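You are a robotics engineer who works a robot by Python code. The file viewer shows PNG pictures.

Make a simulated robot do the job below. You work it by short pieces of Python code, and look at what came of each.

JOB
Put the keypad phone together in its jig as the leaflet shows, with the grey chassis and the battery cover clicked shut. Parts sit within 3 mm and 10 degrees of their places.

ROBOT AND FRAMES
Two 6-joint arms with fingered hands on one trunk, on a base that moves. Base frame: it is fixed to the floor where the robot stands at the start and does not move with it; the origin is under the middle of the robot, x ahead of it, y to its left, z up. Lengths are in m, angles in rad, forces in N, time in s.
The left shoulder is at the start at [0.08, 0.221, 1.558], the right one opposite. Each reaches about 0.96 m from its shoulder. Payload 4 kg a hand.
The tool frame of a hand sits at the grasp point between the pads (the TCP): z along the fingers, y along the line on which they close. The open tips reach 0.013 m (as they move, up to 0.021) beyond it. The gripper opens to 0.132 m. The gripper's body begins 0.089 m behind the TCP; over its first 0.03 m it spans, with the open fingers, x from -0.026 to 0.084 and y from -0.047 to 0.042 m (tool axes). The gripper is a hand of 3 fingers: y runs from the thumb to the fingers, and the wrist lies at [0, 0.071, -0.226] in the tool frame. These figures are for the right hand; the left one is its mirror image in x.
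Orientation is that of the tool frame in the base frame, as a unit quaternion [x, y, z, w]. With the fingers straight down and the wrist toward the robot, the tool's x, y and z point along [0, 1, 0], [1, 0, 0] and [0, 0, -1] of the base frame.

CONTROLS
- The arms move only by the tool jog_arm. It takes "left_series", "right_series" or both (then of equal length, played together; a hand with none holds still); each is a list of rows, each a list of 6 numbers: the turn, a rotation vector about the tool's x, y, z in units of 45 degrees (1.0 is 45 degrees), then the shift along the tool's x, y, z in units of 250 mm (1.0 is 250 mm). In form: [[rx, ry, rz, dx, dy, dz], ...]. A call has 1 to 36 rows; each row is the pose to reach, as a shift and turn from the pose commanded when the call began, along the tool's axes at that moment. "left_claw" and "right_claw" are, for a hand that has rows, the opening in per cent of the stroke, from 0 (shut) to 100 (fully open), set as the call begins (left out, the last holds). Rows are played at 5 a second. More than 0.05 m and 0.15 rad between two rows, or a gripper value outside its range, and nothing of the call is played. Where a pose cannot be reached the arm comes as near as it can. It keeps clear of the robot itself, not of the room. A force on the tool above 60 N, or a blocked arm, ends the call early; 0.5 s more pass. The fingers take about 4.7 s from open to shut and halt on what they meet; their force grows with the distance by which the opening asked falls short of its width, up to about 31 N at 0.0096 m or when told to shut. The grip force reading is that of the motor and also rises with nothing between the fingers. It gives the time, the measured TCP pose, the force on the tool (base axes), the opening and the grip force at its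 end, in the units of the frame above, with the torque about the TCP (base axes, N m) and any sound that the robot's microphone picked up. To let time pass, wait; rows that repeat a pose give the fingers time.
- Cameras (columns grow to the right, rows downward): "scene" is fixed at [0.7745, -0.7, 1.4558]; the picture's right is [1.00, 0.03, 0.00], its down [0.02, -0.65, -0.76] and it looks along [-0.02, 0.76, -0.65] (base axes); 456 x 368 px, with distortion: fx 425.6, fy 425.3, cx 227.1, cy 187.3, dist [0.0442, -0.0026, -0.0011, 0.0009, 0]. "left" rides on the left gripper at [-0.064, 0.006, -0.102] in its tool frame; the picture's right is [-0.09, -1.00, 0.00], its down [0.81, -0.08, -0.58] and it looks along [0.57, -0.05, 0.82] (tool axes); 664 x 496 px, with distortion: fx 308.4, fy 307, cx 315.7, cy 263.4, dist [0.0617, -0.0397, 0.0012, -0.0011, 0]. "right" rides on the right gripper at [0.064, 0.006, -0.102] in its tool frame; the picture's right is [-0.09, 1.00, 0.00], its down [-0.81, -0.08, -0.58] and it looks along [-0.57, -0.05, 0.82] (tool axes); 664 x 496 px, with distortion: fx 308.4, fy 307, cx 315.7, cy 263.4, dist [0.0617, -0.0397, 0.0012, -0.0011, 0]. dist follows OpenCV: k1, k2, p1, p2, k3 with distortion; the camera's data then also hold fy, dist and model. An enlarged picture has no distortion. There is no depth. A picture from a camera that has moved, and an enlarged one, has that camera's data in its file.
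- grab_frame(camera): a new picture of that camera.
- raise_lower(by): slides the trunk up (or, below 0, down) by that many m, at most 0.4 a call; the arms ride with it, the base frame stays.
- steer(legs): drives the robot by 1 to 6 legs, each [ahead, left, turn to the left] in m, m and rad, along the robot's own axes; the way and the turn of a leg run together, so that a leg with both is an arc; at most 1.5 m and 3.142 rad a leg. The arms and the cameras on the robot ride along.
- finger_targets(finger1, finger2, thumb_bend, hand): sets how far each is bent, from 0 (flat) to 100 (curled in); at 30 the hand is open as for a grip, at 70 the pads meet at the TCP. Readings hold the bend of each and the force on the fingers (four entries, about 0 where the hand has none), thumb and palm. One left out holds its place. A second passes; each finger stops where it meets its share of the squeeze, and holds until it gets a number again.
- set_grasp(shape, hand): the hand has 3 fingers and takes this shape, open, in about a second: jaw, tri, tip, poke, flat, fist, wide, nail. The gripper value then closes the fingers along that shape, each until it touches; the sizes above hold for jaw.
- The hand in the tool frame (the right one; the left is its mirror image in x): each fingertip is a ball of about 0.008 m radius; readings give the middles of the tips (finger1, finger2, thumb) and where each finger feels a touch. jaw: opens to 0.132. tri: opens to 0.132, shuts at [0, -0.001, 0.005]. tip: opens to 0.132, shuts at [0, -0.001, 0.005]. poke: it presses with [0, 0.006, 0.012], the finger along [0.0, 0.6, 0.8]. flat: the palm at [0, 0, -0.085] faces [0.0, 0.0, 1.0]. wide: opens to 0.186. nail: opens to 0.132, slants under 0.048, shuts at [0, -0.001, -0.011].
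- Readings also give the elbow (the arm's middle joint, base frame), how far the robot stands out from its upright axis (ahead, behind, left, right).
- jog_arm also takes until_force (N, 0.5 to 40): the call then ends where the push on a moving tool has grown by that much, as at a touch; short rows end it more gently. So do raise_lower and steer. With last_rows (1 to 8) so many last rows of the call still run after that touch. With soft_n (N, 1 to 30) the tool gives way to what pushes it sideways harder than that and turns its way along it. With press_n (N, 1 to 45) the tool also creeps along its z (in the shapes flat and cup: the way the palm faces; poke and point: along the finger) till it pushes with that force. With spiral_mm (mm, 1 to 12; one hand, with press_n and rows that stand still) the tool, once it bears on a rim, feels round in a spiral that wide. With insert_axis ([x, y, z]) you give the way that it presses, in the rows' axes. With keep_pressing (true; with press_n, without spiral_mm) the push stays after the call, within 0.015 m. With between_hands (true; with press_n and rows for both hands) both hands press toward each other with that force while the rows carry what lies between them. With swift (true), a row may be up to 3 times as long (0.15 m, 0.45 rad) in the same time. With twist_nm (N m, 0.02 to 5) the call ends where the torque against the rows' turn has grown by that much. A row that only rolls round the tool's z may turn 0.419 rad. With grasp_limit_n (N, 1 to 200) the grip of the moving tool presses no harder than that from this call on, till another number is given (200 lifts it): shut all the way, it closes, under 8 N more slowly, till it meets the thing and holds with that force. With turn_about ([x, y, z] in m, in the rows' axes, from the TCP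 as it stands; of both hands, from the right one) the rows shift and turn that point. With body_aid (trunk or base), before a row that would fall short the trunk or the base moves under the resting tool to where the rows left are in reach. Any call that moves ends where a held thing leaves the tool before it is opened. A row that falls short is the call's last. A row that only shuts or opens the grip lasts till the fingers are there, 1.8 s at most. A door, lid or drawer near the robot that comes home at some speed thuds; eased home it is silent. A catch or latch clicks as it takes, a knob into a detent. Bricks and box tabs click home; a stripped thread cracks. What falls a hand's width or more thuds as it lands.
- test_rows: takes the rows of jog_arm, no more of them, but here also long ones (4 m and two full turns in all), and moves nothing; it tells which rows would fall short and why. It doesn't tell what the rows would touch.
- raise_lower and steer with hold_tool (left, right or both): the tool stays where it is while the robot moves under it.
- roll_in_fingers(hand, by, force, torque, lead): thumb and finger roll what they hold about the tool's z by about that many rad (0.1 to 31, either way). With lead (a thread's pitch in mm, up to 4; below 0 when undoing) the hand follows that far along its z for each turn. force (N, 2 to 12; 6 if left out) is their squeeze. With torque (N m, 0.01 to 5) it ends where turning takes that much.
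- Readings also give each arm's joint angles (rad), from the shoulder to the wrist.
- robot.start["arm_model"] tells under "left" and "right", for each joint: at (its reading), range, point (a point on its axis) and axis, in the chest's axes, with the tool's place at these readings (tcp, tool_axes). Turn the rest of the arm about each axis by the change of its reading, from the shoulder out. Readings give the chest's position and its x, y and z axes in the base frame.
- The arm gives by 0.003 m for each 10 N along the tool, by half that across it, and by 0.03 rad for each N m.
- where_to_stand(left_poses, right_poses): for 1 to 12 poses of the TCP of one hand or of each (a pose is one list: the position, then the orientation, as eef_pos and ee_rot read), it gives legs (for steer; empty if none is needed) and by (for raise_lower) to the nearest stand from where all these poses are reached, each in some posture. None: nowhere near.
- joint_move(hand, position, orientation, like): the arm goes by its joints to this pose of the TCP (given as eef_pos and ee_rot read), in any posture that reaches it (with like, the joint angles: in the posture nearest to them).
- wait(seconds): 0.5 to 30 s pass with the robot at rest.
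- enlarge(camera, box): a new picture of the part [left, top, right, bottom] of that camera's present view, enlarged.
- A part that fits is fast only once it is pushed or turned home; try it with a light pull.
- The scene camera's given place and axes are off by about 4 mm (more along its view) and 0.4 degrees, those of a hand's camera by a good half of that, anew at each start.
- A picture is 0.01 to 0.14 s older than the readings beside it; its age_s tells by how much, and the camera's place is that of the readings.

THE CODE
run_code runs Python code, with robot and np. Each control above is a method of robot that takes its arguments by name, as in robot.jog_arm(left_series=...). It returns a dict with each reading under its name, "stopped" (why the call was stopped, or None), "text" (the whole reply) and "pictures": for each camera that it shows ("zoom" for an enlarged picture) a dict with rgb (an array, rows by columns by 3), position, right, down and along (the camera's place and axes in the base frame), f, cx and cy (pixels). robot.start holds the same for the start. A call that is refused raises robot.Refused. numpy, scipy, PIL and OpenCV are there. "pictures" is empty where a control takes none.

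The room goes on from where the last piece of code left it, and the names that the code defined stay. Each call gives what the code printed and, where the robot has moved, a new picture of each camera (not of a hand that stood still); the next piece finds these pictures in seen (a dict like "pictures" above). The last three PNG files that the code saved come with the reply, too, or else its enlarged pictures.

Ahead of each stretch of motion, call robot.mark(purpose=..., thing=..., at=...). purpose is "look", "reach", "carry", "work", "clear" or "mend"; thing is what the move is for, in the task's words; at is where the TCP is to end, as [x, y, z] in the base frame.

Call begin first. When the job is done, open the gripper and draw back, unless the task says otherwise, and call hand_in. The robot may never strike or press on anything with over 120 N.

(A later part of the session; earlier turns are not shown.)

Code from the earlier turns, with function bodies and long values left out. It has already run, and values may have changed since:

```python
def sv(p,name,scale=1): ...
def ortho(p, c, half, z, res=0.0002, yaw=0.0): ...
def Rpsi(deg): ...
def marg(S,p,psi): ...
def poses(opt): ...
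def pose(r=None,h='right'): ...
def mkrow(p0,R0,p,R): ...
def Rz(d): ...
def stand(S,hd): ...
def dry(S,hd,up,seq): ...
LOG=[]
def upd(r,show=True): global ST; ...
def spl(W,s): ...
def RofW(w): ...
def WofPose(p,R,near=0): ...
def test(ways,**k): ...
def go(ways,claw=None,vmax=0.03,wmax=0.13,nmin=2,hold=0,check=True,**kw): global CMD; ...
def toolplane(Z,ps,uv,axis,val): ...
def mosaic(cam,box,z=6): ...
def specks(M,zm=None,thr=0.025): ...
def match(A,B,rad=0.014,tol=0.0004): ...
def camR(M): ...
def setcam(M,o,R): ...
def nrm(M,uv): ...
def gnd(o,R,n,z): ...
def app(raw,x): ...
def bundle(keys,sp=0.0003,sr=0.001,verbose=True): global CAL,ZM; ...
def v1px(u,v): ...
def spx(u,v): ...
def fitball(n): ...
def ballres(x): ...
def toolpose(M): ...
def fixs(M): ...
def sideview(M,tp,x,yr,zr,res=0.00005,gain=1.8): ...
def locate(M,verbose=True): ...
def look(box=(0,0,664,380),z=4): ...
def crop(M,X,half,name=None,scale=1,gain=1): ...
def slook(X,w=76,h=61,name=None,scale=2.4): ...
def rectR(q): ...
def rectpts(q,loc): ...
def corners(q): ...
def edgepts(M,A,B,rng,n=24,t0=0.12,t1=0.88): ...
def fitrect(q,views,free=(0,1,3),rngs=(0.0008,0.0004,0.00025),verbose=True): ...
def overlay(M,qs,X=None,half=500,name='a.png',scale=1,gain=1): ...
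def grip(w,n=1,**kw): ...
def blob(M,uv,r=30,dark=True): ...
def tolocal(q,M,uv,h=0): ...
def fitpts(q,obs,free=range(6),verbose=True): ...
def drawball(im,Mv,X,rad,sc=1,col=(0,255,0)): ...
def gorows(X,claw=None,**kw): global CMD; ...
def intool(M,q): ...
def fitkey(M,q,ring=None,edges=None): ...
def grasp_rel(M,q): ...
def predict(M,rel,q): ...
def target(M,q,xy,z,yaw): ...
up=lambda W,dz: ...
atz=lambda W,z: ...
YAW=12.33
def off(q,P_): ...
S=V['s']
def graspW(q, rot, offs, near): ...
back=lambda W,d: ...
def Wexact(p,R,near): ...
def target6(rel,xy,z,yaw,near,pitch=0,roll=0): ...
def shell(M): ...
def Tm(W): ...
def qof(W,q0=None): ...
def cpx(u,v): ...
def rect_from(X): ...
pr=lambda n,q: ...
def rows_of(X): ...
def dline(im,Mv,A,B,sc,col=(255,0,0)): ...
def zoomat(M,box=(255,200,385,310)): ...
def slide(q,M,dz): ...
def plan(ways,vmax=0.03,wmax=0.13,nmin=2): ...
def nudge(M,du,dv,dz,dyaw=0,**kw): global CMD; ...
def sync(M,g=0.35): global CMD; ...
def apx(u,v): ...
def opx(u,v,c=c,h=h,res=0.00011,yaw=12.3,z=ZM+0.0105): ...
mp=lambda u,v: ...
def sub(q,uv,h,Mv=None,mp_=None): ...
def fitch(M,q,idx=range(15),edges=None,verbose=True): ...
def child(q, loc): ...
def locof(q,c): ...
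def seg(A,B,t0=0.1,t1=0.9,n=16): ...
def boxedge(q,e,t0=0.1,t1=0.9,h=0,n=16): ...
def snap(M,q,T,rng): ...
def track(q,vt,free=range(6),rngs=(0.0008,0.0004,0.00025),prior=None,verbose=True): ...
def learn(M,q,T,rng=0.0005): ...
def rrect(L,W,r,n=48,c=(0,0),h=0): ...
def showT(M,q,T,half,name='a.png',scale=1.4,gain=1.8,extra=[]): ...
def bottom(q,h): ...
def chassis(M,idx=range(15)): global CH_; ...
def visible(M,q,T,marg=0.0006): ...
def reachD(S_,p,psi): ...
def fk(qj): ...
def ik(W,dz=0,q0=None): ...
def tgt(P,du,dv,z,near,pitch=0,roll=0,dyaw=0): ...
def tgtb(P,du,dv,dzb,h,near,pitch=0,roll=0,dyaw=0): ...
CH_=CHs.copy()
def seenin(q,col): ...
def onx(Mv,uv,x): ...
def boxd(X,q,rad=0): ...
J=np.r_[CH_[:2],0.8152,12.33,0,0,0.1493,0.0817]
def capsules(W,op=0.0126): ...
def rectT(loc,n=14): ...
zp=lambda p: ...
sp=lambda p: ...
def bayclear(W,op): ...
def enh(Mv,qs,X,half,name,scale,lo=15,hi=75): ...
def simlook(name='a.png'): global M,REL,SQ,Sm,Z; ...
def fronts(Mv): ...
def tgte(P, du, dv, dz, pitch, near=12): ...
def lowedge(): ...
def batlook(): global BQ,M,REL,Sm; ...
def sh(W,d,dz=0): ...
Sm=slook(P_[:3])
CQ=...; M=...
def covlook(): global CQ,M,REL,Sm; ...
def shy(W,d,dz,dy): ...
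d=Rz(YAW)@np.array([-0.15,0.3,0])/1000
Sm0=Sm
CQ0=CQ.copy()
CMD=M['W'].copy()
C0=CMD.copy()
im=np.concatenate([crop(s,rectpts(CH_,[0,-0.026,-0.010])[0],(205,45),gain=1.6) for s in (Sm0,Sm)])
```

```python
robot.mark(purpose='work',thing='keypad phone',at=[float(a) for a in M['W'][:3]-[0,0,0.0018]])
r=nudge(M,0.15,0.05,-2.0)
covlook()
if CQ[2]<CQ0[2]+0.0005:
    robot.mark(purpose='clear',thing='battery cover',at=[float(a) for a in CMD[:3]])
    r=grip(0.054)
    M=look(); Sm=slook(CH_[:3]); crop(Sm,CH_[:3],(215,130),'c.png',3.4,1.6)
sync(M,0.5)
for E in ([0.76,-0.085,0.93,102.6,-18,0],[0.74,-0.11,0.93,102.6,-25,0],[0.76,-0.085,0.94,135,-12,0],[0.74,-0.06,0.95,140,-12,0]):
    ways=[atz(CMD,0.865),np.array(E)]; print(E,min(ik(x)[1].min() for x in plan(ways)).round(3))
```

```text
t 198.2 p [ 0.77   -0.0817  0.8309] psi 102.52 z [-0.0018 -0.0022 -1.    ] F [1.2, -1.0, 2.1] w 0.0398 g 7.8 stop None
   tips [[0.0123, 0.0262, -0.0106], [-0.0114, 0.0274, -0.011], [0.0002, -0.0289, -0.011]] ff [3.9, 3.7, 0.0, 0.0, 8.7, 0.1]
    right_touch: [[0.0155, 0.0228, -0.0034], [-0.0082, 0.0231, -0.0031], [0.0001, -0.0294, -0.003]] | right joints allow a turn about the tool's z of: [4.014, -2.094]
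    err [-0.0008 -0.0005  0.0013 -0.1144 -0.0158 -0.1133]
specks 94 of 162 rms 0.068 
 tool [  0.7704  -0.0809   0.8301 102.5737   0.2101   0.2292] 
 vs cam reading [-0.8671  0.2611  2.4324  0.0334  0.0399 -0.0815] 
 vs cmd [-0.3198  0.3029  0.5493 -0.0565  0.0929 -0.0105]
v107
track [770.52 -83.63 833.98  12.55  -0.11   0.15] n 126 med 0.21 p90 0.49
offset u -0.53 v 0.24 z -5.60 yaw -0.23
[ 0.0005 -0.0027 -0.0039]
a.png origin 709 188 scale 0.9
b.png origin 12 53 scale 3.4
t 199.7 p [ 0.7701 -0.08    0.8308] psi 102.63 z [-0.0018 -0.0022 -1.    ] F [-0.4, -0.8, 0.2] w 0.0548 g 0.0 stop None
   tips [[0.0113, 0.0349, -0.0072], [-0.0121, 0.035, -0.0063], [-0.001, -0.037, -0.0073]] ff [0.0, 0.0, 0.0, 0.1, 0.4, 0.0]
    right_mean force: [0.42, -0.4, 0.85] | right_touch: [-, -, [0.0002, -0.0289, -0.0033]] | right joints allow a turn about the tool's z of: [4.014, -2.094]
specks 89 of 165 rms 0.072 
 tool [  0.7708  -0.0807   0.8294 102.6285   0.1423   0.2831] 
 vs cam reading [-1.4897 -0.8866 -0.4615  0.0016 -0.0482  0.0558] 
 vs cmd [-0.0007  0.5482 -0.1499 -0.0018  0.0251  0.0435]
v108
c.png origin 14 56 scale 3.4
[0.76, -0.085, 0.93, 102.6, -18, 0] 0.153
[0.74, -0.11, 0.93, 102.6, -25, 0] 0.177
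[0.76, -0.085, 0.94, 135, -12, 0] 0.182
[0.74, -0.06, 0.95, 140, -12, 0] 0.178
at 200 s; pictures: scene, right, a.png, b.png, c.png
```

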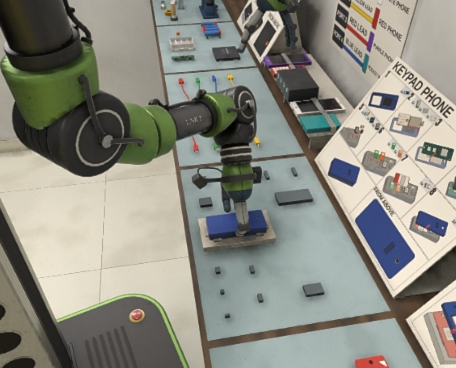

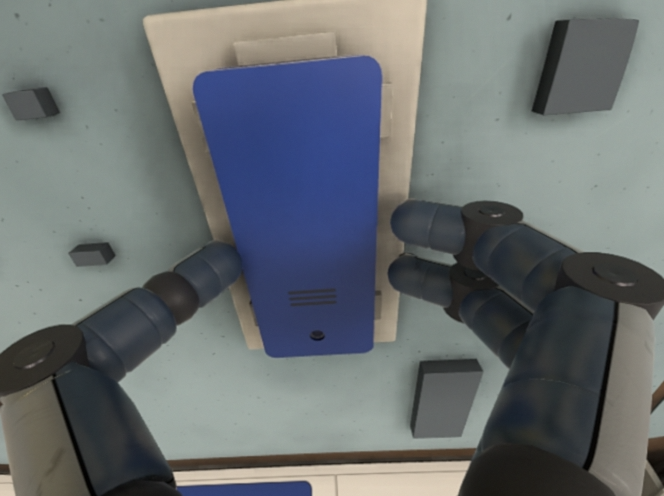

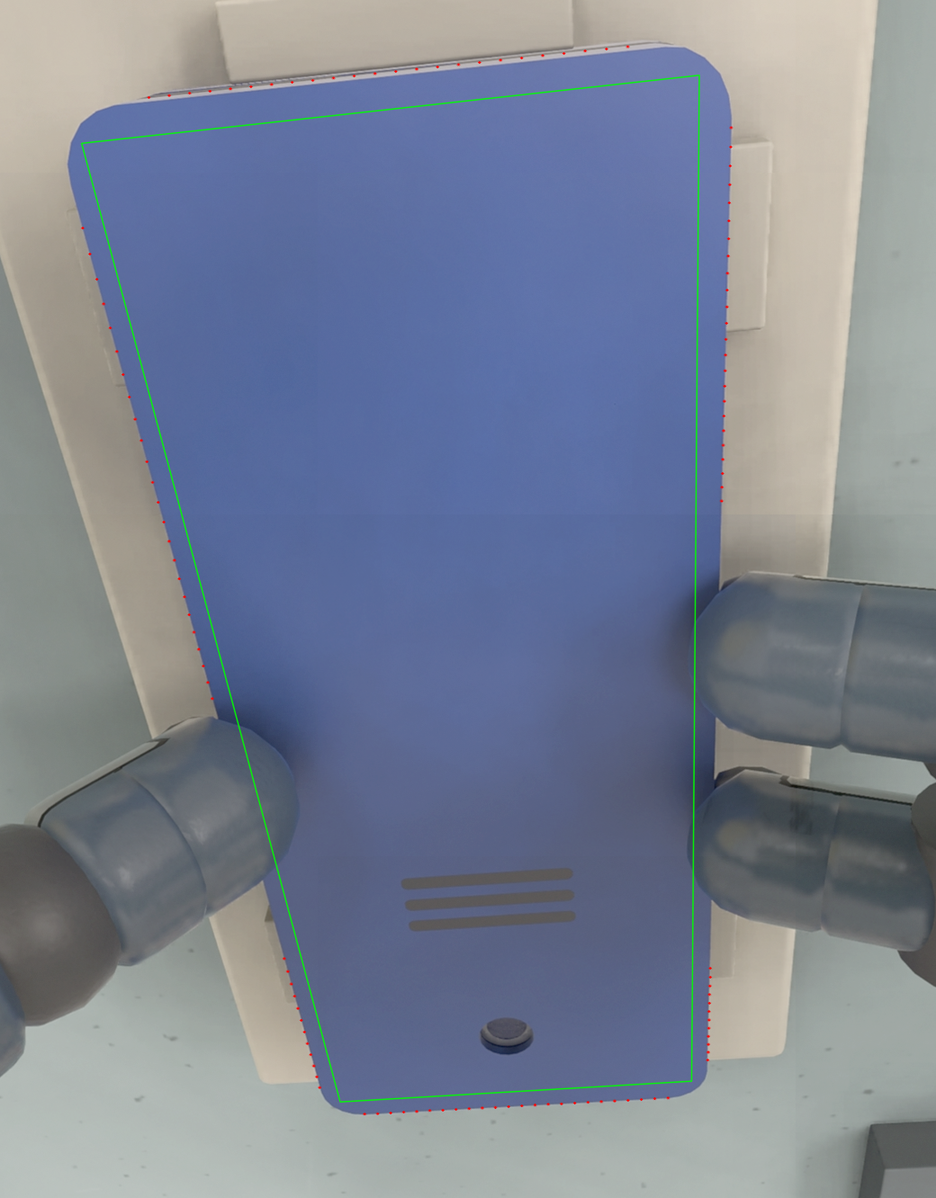

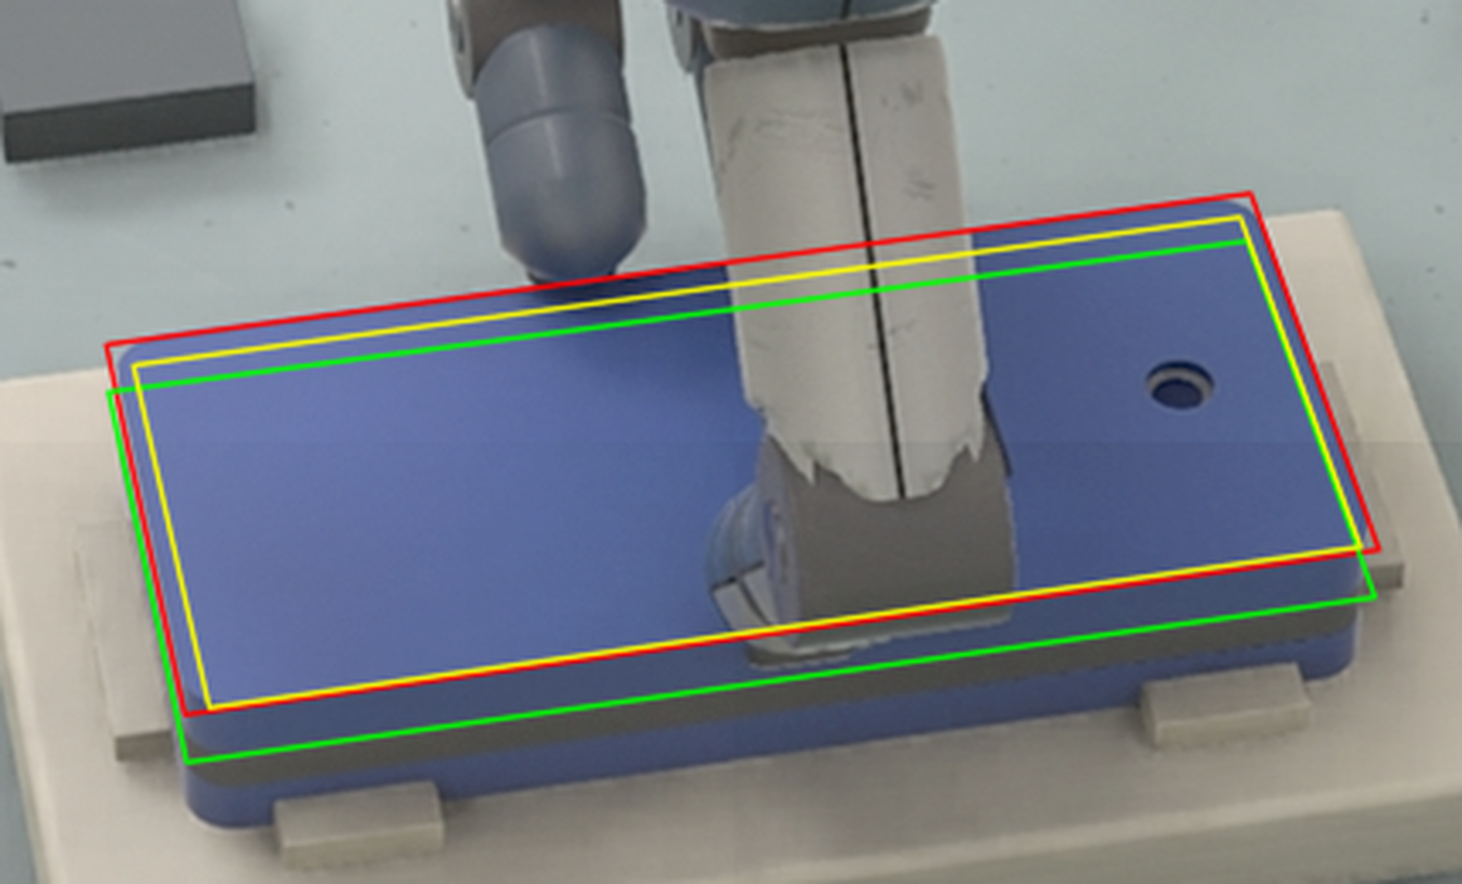

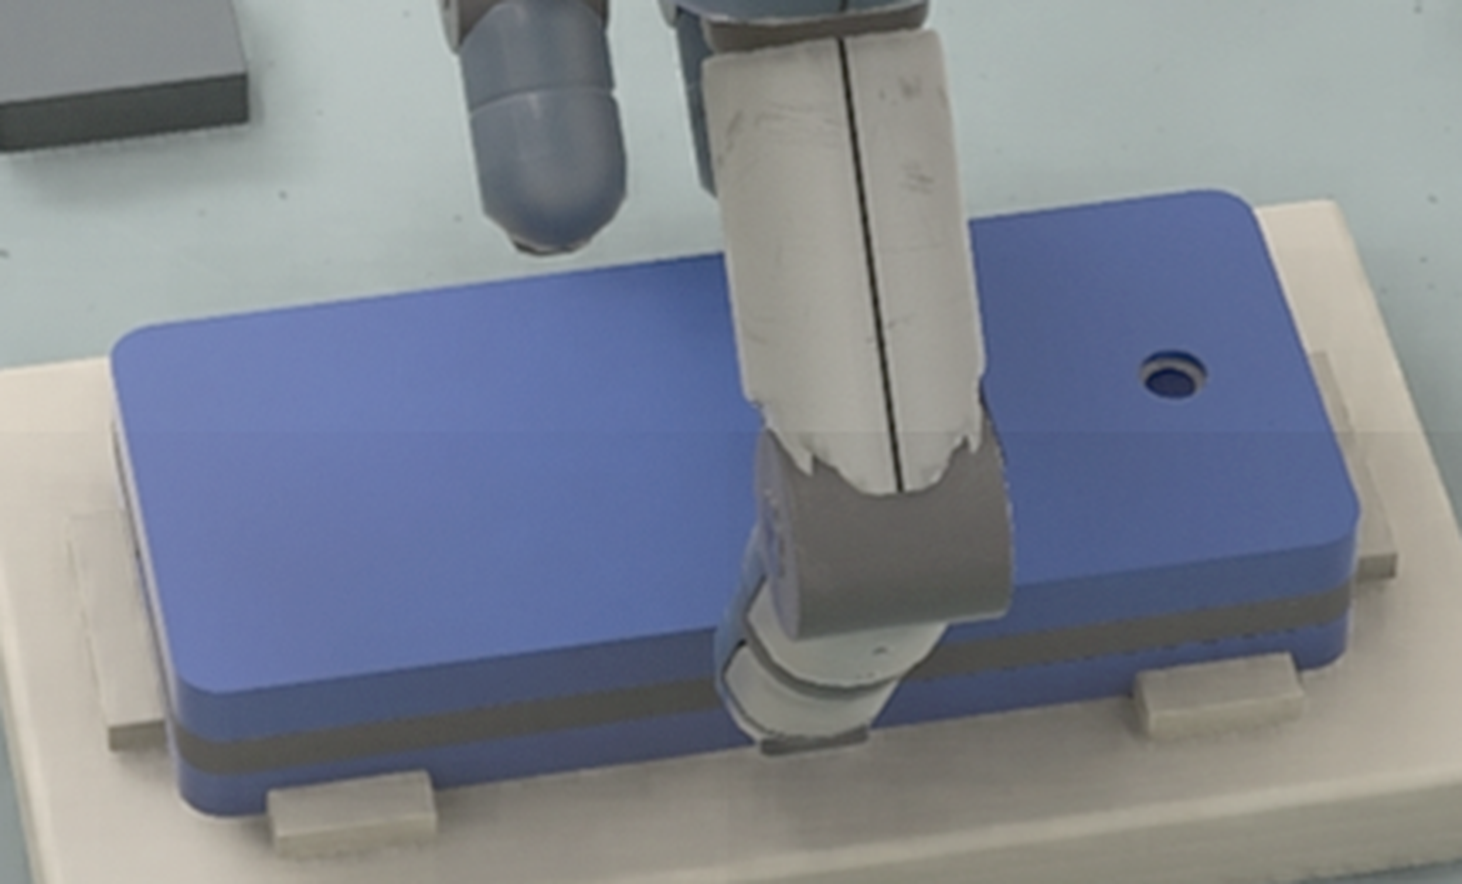

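```python
E=np.array([0.755,-0.085,0.935,102.6,-18,0])
robot.mark(purpose='clear',thing='keypad phone',at=[float(a) for a in E[:3]])
ways=[sh(CMD,Rz(YAW)@np.array([0,-0.003,0]),0.015),sh(CMD,Rz(YAW)@np.array([0,-0.003,0]),0.04),E]
r=go(ways,claw=0.064,vmax=0.022)
M=look(); Sm=slook(CH_[:3]); crop(Sm,CH_[:3],(225,150),'b.png',3.2,1.4)
q=CQ.copy(); q[6:8]=[0.1194,0.0518]
q=fitrect(q,[(Sm,[0,1,3]),(M,[(1,.1,.9),(3,.1,.9),0])],free=range(6),rngs=(0.0006,0.0004)); off(q,J)
Sf=mosaic('scene',(180,90,456,368),3); sv(Sf,'c.png',1.3)
sv(np.concatenate([ortho(s,(0.82,-0.1),(0.2,0.28),0.81,0.0005) for s in (S,fixs(mosaic('scene',(180,155,400,345))))],0),'a.png',0.9)
```

```text
t 201.8 p [ 0.7551 -0.0849  0.9368] psi 102.56 z [-0.067   0.3025 -0.9508] F [0.0, -0.1, 0.5] w 0.0642 g 0.1 stop None
   tips [[0.012, 0.0401, 0.0004], [-0.0124, 0.0404, 0.0004], [0.0001, -0.0416, -0.0013]] ff [0.1, 0.0, 0.0, 0.0, 0.1, 0.1]
    right joints allow a turn about the tool's z of: [0.349, -1.745]
    err [ 0.0001  0.0001  0.0018 -0.0477 -0.0512 -0.0179]
specks 293 of 468 rms 0.069 
 tool [  0.7549  -0.0854   0.9352 102.615  -17.9937  -0.0659] 
 vs cam reading [-1.0956 -0.2739  0.8483  0.0029 -0.0364  0.0578] 
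 vs cmd [-0.1421 -0.3544  0.2034  0.015   0.0063 -0.0659]
v109
b.png origin 4 36 scale 3.2
fit [770.64 -83.54 834.26  12.42   0.09  -0.1  119.4   51.8 ] res px [(0, 24, 0.2), (1, 24, 0.1), (3, 24, 0.1), (1, 24, 0.0), (3, 24, 0.0), (0, 24, 0.2)]
offset u -0.36 v 0.10 z 19.06 yaw 0.09
at 202 s; pictures: scene, right, b.png, c.png, a.png
```

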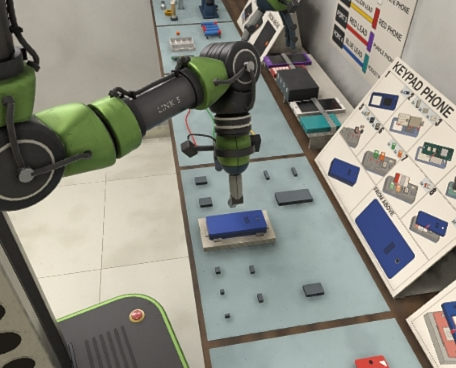

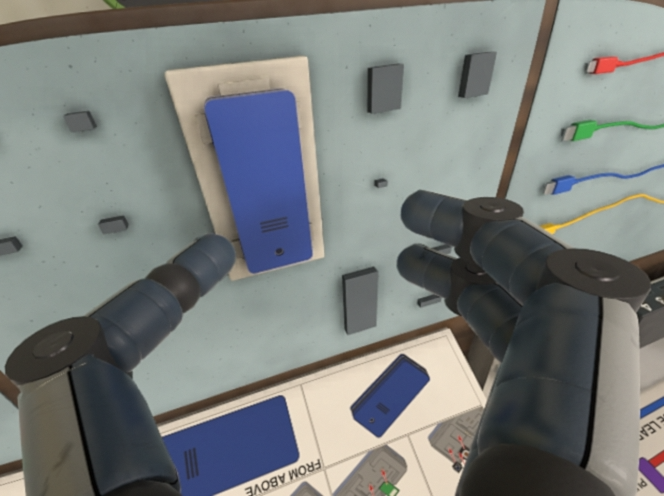

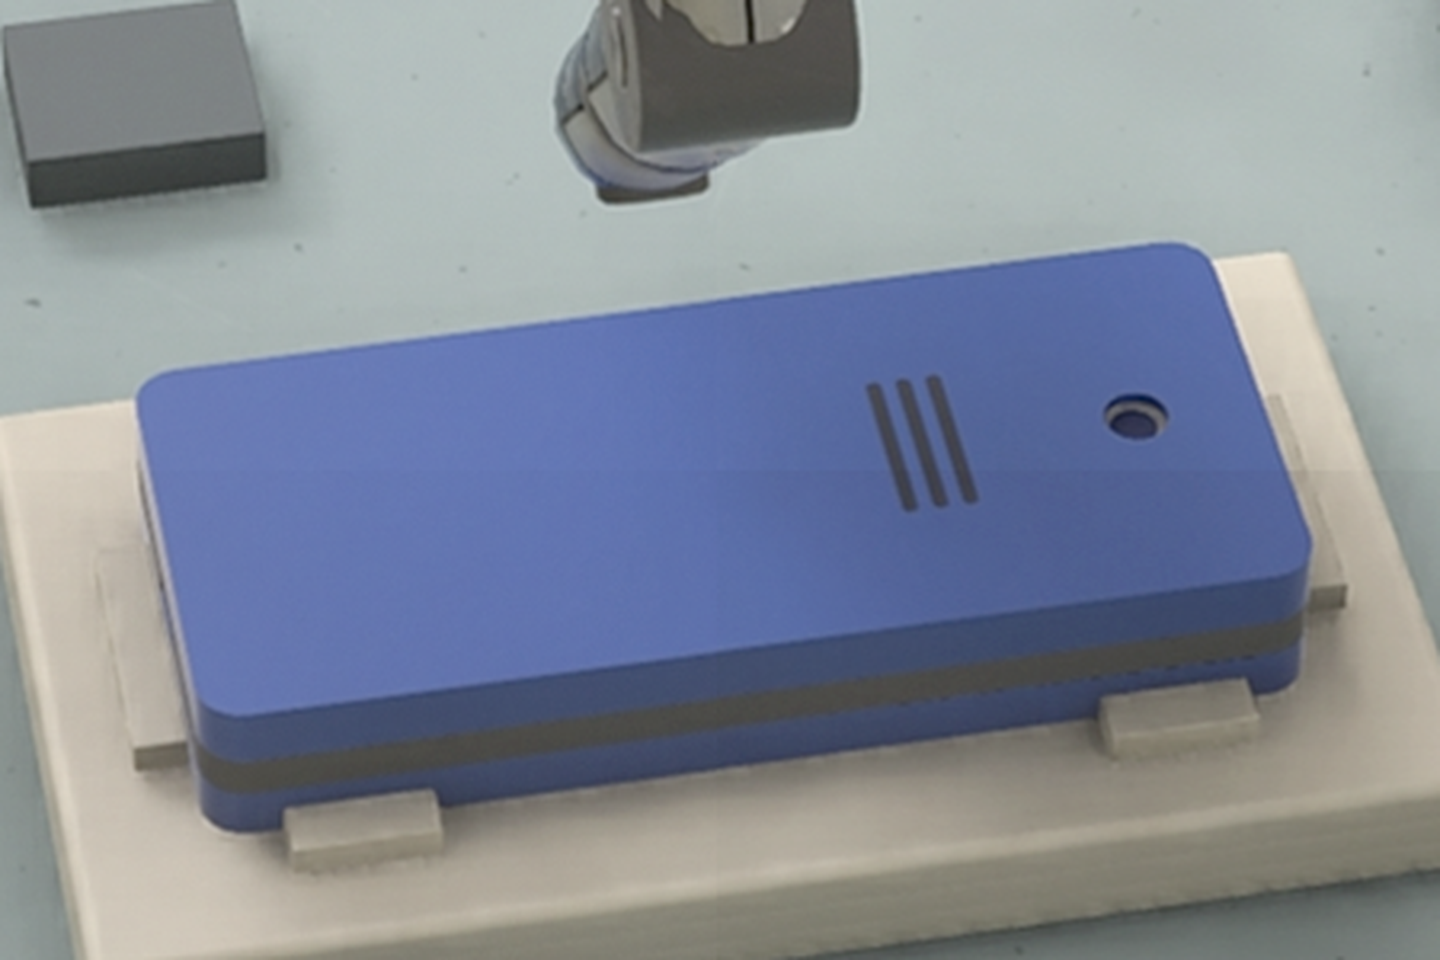

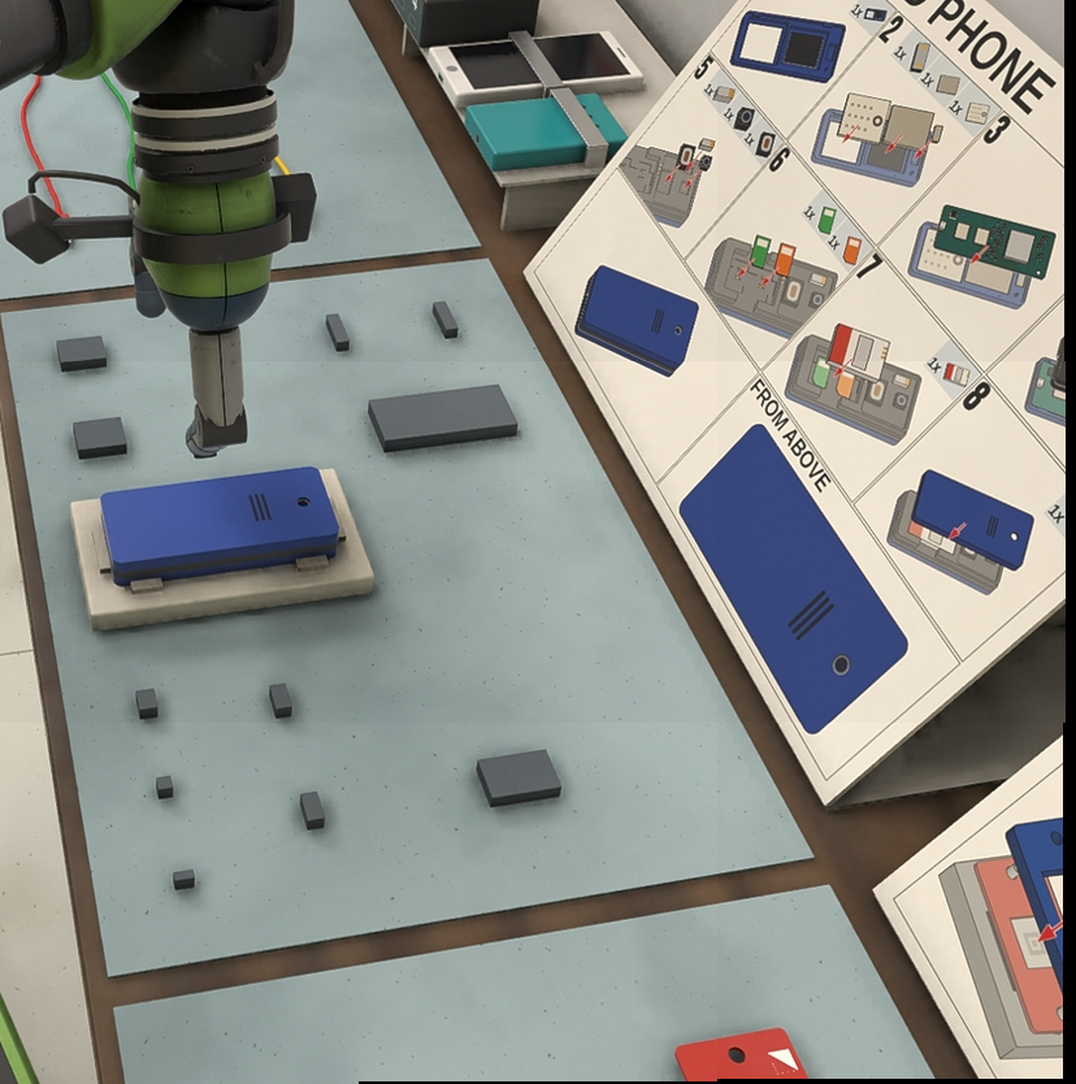

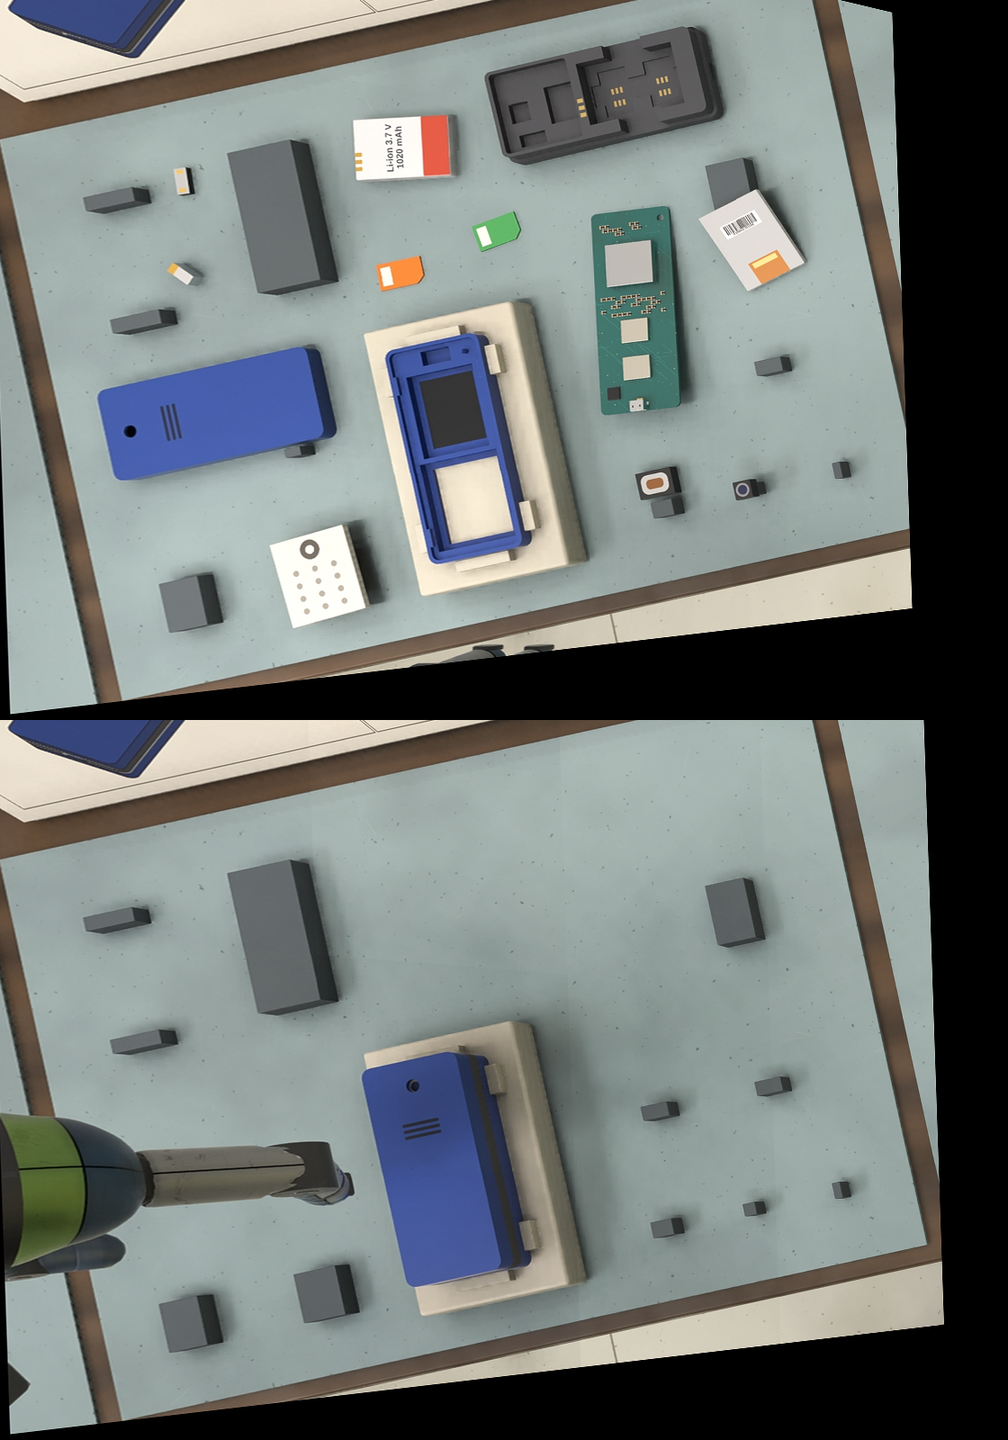

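Request:
hand_in()

```text
Handed in.
```

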